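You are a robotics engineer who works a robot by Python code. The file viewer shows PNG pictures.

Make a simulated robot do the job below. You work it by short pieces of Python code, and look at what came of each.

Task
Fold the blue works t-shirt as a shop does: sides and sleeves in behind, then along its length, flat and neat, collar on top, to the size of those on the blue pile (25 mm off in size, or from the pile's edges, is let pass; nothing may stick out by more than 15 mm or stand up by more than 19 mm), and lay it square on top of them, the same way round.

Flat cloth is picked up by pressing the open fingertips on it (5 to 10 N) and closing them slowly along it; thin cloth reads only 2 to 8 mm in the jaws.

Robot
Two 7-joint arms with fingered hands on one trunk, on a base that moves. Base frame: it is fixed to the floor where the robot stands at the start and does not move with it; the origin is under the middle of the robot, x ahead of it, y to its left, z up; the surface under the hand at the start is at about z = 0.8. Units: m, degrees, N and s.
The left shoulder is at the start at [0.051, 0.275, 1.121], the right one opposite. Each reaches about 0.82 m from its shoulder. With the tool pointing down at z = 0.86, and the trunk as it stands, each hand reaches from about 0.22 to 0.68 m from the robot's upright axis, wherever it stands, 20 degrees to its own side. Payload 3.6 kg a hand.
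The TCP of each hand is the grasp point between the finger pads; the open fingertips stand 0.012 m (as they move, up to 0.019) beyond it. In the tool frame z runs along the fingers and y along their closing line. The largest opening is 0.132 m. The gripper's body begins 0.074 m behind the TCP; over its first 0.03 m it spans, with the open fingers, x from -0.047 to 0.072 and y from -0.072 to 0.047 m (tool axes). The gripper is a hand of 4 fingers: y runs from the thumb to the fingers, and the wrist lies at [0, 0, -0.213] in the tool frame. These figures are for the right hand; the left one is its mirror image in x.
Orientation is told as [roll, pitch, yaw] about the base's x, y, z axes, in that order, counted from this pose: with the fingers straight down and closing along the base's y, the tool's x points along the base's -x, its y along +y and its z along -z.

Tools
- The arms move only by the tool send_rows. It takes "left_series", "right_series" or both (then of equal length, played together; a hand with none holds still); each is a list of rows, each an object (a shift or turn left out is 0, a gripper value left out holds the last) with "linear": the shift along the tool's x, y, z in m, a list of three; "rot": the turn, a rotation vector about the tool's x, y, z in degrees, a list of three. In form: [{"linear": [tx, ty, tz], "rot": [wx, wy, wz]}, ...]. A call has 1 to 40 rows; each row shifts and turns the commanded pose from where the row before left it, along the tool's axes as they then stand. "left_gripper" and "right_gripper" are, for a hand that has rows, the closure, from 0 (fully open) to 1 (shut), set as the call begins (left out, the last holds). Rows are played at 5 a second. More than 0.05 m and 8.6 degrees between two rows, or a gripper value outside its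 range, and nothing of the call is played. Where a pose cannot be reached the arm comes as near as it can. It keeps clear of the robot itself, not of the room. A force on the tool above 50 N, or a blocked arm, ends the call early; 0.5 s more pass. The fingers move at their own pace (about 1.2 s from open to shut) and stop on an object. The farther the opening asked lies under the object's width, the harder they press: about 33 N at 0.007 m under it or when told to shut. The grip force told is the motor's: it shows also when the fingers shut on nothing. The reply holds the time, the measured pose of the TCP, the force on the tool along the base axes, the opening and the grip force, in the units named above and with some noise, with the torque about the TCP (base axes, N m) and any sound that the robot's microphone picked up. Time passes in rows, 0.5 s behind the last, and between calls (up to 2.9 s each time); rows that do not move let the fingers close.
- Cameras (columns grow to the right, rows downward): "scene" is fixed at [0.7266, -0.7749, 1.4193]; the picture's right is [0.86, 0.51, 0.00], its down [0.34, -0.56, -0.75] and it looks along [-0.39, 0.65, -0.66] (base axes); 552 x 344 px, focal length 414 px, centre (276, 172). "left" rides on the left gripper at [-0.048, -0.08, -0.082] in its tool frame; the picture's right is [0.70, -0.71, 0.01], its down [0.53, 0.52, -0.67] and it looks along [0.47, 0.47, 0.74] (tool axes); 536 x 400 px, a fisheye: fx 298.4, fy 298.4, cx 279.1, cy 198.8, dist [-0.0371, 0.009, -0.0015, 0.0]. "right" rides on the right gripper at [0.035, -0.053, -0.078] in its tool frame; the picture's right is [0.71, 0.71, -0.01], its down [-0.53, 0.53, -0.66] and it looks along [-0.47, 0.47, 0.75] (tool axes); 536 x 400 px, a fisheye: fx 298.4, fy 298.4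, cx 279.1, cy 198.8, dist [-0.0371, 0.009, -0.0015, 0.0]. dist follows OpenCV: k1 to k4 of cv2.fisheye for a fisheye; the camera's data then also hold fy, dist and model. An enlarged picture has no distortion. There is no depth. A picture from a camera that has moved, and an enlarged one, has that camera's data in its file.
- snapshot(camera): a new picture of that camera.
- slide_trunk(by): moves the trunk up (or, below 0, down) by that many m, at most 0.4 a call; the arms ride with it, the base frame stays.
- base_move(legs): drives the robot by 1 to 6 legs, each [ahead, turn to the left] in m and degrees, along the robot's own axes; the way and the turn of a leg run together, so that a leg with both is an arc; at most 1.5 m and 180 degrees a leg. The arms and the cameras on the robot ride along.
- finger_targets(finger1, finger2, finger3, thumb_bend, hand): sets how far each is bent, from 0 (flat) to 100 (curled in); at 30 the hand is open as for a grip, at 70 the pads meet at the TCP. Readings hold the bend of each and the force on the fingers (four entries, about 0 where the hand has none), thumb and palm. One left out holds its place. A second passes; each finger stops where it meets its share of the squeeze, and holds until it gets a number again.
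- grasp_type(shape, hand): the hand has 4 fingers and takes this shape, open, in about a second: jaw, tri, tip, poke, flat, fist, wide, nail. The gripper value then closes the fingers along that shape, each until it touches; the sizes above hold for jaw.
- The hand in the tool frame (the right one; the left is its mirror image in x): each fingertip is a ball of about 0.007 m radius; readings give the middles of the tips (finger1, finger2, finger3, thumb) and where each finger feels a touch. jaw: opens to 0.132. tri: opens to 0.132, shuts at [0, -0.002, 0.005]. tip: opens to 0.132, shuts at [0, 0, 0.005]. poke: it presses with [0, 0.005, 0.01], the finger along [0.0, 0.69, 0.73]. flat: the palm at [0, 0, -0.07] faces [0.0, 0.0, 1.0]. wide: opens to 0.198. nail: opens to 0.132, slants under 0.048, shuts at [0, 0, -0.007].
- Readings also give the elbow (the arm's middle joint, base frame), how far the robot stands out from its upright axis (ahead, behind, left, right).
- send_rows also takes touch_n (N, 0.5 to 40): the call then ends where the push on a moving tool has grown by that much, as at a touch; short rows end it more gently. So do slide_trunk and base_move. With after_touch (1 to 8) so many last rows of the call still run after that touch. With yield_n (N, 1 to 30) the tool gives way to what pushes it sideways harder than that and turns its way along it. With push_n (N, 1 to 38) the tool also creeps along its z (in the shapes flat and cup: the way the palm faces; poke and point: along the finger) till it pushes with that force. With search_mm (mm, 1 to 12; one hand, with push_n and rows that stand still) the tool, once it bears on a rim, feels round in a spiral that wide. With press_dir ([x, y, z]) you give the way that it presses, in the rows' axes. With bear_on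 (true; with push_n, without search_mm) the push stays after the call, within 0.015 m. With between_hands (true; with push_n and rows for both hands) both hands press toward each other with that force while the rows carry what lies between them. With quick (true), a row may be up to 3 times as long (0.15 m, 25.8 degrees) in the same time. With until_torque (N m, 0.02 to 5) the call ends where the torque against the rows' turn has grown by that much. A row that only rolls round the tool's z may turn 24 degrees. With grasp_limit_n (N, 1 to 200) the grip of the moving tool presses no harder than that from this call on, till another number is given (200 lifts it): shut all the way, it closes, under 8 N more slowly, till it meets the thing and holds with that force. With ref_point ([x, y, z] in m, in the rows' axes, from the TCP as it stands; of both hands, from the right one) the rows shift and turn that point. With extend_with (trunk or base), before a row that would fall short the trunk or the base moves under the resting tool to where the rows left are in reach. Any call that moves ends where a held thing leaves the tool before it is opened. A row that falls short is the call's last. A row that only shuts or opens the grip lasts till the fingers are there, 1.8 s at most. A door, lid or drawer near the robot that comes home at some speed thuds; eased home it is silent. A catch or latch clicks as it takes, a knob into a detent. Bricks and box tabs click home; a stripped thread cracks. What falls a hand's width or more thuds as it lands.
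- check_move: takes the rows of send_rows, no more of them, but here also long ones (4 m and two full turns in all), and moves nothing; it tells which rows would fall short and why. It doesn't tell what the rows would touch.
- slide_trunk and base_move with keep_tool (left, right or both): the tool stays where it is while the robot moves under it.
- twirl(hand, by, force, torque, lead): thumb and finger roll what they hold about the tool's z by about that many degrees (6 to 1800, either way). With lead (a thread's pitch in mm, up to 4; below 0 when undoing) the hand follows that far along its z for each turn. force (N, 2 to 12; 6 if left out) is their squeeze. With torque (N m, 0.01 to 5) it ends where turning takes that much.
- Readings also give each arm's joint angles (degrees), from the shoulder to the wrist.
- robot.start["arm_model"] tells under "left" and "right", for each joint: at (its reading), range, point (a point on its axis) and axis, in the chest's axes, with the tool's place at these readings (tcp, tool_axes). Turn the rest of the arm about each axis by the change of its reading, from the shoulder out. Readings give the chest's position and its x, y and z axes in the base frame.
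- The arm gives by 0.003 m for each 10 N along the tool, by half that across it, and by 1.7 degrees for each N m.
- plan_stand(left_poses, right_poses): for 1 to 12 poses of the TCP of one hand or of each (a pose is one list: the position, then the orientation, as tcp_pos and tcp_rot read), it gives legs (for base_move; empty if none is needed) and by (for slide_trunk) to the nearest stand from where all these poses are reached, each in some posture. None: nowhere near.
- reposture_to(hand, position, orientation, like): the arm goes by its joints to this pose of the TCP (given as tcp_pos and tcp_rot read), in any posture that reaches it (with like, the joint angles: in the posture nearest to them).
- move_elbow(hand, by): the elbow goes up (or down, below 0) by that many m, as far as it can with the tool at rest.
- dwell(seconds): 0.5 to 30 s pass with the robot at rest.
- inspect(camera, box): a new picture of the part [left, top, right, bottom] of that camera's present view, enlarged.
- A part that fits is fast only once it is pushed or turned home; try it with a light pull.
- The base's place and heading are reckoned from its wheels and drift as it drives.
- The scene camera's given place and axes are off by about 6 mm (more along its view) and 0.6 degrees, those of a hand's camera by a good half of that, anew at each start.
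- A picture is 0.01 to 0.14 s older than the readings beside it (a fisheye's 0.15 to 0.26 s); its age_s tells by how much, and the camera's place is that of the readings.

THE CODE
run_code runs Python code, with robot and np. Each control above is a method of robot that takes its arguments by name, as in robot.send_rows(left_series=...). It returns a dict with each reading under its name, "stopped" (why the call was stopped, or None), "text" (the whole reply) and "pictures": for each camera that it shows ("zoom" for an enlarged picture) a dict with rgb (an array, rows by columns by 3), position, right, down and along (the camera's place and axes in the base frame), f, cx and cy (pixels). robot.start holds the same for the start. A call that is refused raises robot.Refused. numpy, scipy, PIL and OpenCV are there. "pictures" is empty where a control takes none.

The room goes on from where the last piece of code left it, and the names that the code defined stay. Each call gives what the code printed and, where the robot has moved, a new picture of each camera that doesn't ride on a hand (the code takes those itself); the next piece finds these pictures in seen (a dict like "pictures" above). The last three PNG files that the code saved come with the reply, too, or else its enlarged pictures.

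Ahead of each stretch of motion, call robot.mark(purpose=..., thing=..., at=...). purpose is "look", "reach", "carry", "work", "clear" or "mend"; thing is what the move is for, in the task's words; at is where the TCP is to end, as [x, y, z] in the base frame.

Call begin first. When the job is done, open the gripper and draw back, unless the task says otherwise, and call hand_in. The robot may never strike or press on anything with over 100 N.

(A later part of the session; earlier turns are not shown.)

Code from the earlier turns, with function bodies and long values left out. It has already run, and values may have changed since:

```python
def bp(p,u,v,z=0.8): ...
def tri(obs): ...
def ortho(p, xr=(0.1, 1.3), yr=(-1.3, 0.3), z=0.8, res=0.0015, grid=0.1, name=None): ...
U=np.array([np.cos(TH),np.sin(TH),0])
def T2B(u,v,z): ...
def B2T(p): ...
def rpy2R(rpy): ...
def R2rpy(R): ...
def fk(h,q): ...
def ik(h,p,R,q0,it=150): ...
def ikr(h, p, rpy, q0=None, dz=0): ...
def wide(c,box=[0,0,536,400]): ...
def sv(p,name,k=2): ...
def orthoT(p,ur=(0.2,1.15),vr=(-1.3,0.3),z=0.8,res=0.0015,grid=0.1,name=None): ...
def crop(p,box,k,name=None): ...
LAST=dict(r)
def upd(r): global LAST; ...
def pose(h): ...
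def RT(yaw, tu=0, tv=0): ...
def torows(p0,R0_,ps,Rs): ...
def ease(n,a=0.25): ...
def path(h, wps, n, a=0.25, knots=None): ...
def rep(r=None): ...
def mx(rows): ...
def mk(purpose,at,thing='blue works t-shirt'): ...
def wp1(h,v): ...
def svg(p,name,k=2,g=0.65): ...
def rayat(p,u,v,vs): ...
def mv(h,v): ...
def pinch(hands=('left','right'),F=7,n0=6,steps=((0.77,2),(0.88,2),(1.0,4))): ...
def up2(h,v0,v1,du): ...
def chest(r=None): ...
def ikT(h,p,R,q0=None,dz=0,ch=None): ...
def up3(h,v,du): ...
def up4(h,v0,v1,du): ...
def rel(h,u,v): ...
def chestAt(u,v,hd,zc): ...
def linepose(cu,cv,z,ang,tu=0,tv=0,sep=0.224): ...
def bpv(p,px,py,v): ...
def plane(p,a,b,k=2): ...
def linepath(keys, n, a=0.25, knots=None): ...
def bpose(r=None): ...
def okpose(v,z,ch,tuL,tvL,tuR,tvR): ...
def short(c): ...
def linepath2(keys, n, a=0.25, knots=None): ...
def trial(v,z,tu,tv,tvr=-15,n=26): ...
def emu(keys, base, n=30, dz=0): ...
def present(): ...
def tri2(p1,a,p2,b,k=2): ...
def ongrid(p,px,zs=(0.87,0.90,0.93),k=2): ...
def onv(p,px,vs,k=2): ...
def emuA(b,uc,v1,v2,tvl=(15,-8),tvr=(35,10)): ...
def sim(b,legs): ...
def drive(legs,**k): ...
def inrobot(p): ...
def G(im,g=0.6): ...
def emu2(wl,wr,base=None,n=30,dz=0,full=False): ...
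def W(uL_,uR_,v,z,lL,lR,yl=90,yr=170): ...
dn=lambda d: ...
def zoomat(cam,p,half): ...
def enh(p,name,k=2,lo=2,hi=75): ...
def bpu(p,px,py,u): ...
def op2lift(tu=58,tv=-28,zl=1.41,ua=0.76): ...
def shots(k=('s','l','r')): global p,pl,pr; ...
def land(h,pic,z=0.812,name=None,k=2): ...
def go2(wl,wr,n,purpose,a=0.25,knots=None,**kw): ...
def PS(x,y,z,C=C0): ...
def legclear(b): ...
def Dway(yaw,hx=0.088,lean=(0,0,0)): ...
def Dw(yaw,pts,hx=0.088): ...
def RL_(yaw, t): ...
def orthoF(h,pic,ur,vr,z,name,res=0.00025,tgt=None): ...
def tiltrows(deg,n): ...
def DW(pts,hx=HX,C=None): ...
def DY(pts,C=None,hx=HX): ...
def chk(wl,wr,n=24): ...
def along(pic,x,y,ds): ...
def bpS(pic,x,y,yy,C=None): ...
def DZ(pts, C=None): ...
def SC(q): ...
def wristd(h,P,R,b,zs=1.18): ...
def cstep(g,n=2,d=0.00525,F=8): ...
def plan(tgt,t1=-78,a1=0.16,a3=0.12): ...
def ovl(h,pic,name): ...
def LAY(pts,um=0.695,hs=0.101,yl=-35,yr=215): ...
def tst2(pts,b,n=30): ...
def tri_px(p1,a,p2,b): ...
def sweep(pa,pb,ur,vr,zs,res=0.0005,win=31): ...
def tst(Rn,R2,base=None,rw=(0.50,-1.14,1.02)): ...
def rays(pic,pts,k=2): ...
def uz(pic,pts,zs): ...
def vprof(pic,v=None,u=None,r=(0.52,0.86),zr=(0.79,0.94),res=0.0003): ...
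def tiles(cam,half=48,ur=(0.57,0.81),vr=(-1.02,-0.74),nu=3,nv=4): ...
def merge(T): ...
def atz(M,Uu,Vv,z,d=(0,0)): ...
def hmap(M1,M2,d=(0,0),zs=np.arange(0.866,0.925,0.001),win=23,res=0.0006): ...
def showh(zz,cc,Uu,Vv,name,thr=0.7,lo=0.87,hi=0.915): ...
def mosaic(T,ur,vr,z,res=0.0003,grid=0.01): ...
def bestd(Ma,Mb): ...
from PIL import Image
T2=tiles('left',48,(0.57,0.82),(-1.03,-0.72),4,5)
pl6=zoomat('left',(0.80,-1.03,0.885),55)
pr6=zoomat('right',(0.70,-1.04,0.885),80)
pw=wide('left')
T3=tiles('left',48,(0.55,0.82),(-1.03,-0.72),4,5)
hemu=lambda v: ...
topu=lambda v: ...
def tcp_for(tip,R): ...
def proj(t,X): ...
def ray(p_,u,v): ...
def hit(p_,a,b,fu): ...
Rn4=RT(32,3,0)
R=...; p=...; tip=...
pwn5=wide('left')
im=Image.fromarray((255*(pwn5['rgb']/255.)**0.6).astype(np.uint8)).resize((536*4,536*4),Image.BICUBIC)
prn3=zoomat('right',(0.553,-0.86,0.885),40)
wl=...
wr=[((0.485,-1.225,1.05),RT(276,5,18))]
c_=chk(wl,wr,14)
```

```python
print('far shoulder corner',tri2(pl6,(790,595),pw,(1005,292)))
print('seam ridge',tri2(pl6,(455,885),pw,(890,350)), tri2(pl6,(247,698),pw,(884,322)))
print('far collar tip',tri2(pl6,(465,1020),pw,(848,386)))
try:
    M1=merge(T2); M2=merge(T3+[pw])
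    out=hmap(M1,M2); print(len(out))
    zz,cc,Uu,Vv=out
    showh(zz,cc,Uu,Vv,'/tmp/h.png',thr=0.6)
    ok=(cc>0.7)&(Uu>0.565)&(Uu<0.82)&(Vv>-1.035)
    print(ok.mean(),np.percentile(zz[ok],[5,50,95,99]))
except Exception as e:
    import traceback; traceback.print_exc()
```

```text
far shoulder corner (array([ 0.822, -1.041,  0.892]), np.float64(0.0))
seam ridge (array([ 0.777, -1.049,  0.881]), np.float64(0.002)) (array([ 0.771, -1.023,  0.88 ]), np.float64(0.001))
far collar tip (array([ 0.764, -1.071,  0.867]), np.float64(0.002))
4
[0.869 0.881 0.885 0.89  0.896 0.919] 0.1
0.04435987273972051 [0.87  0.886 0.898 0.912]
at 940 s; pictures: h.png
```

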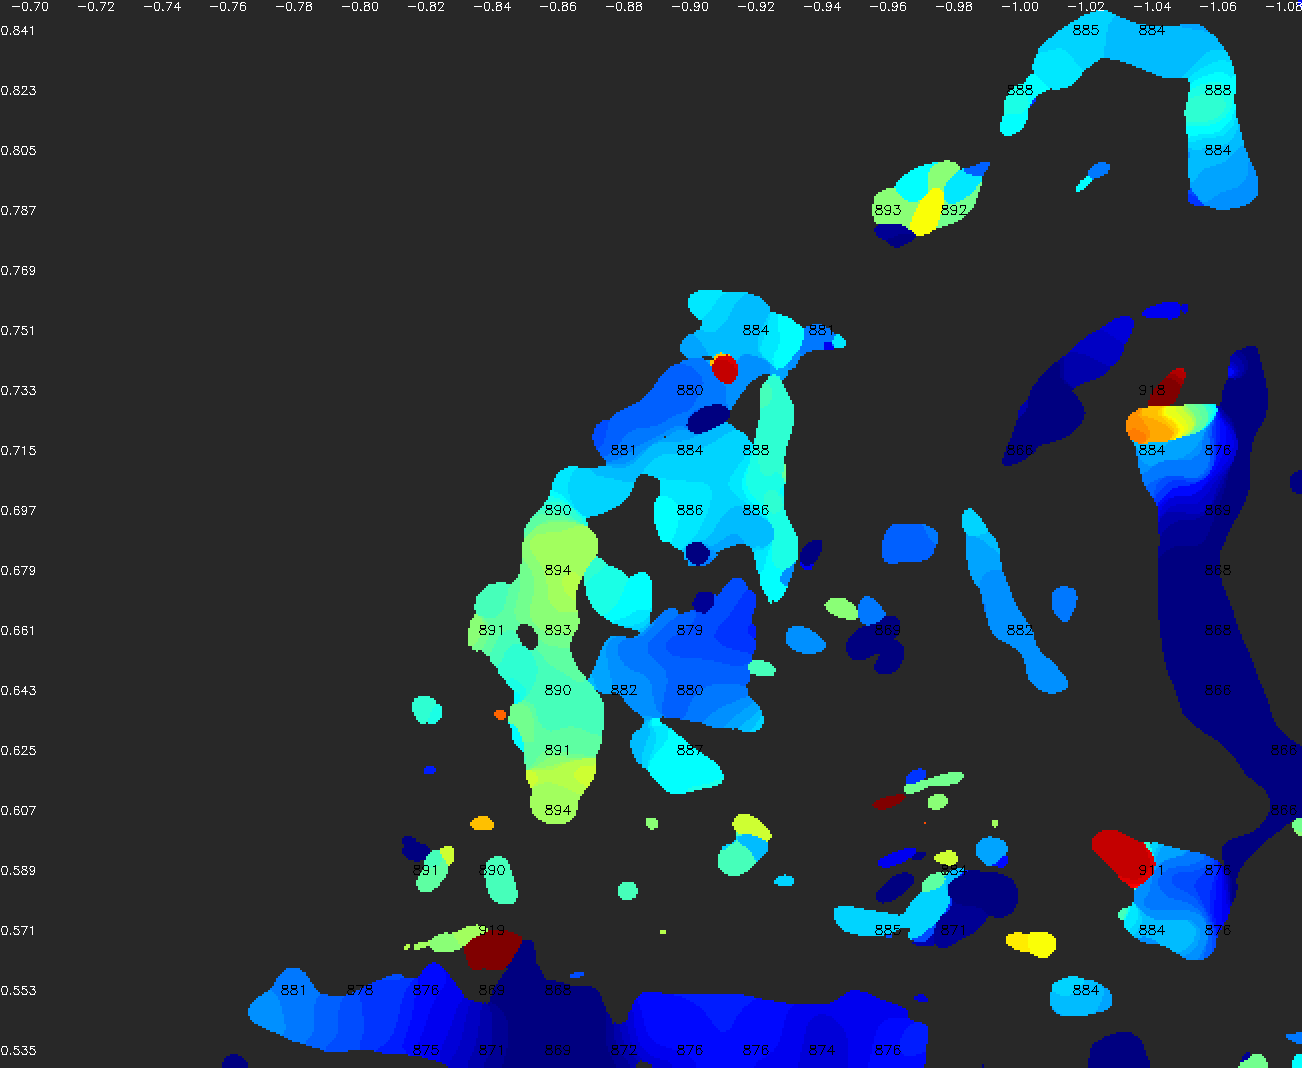

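```python
r=go2([((0.445,-0.945,1.065),RT(95,0,0))],None,7,'clear')
pwf=wide('left'); svg(pwf,'/tmp/w.png')
prf=robot.inspect(camera='right',box=[340,0,536,200])['pictures']['zoom']; svg(prf,'/tmp/rn3.png')
for nm,a,b,zs in (('our far tip',305,792,(0.867,0.872)),('our near tip',208,468,(0.867,0.872)),('pile top far tip',275,735,(0.846,0.851)),('pile top near tip',172,418,(0.846,0.851)),('pile bottom far tip',203,695,(0.805,0.81))):
    print(nm,[np.round(B2T(bp(pr6,a/2,b/2,z)),3).tolist() for z in zs])
```

```text
7 [(0.015, 4.4)] OK
t 941.9 stopped None
left [ 0.445  -0.9452  1.0656] rot [0.1, 0.1, 87.7] F [-0.5  0.4  0.2] open 0.1311 grip 0.1 q [ 94.  50. -58. 134. -70.  95. 152.]
right [ 0.4856 -1.2252  1.0492] rot [7.3, 17.5, -89.5] F [-0.3 -0.   0.2] open 0.1319 grip 0.1 q [  88.   36.  -60.   78.  -75.   92. -167.]
our far tip [[0.767, -1.064, 0.867], [0.76, -1.067, 0.872]]
our near tip [[0.618, -1.064, 0.867], [0.614, -1.067, 0.872]]
pile top far tip [[0.756, -1.056, 0.846], [0.75, -1.059, 0.851]]
pile top near tip [[0.612, -1.057, 0.846], [0.608, -1.06, 0.851]]
pile bottom far tip [[0.758, -1.056, 0.805], [0.753, -1.059, 0.81]]
at 942 s; pictures: scene, w.png, rn3.png
```

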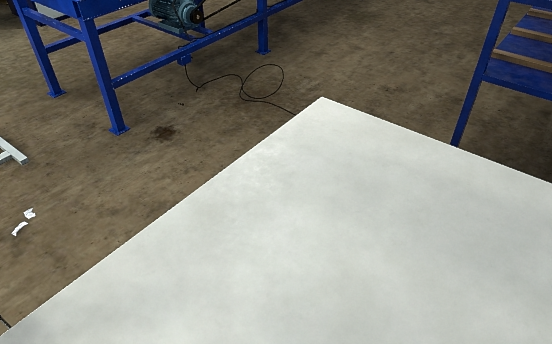

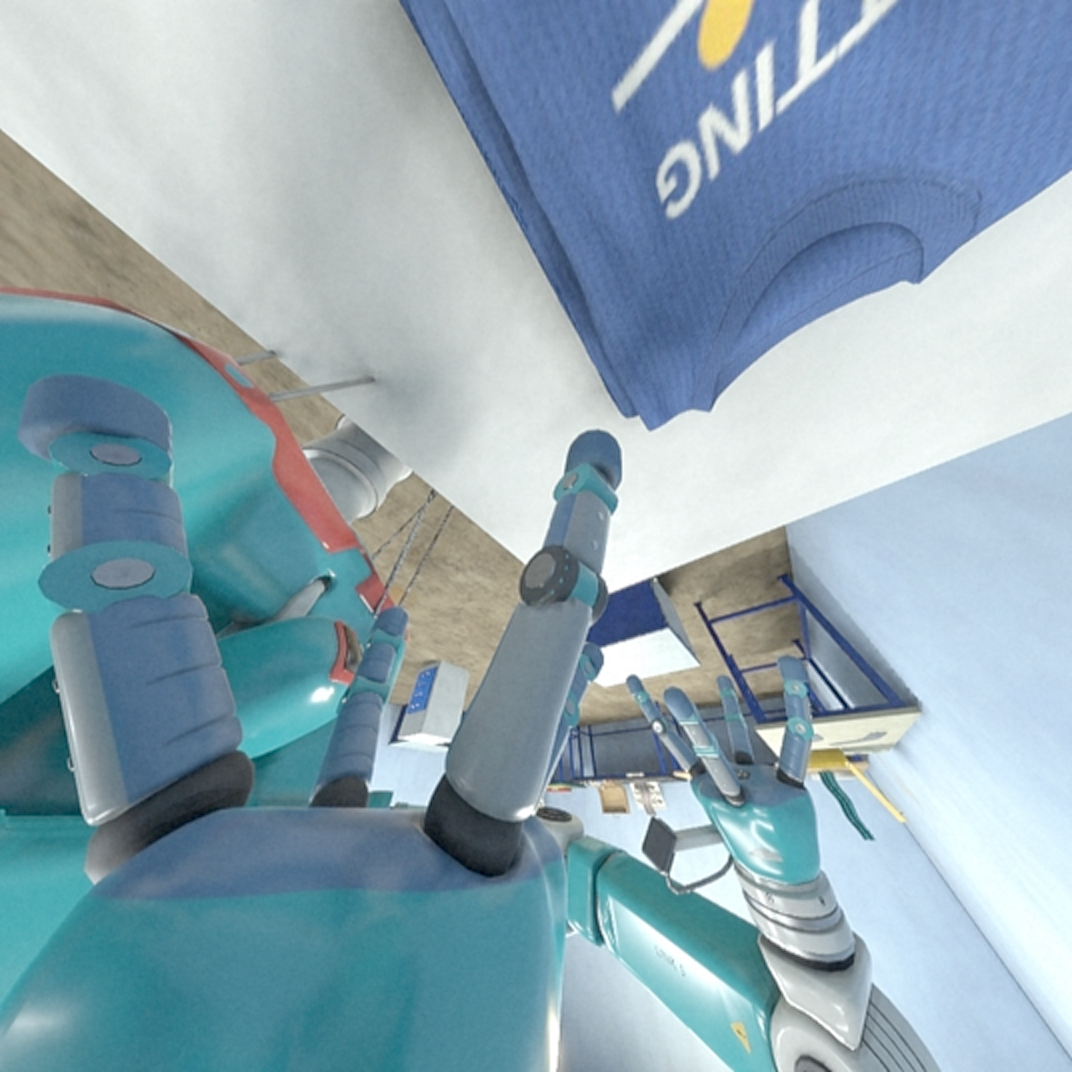

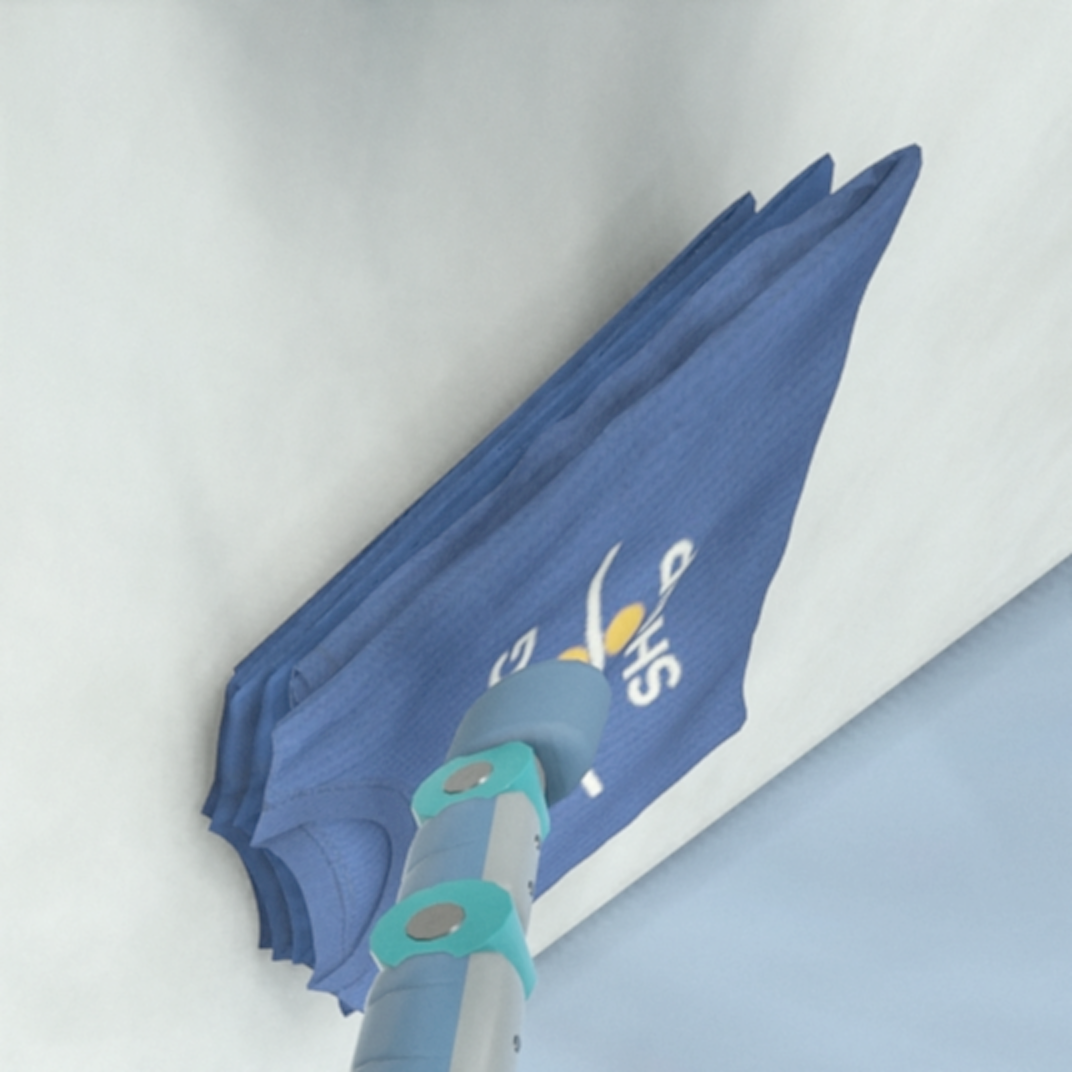

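Request:
hand_in()

```text
Handed in.
```

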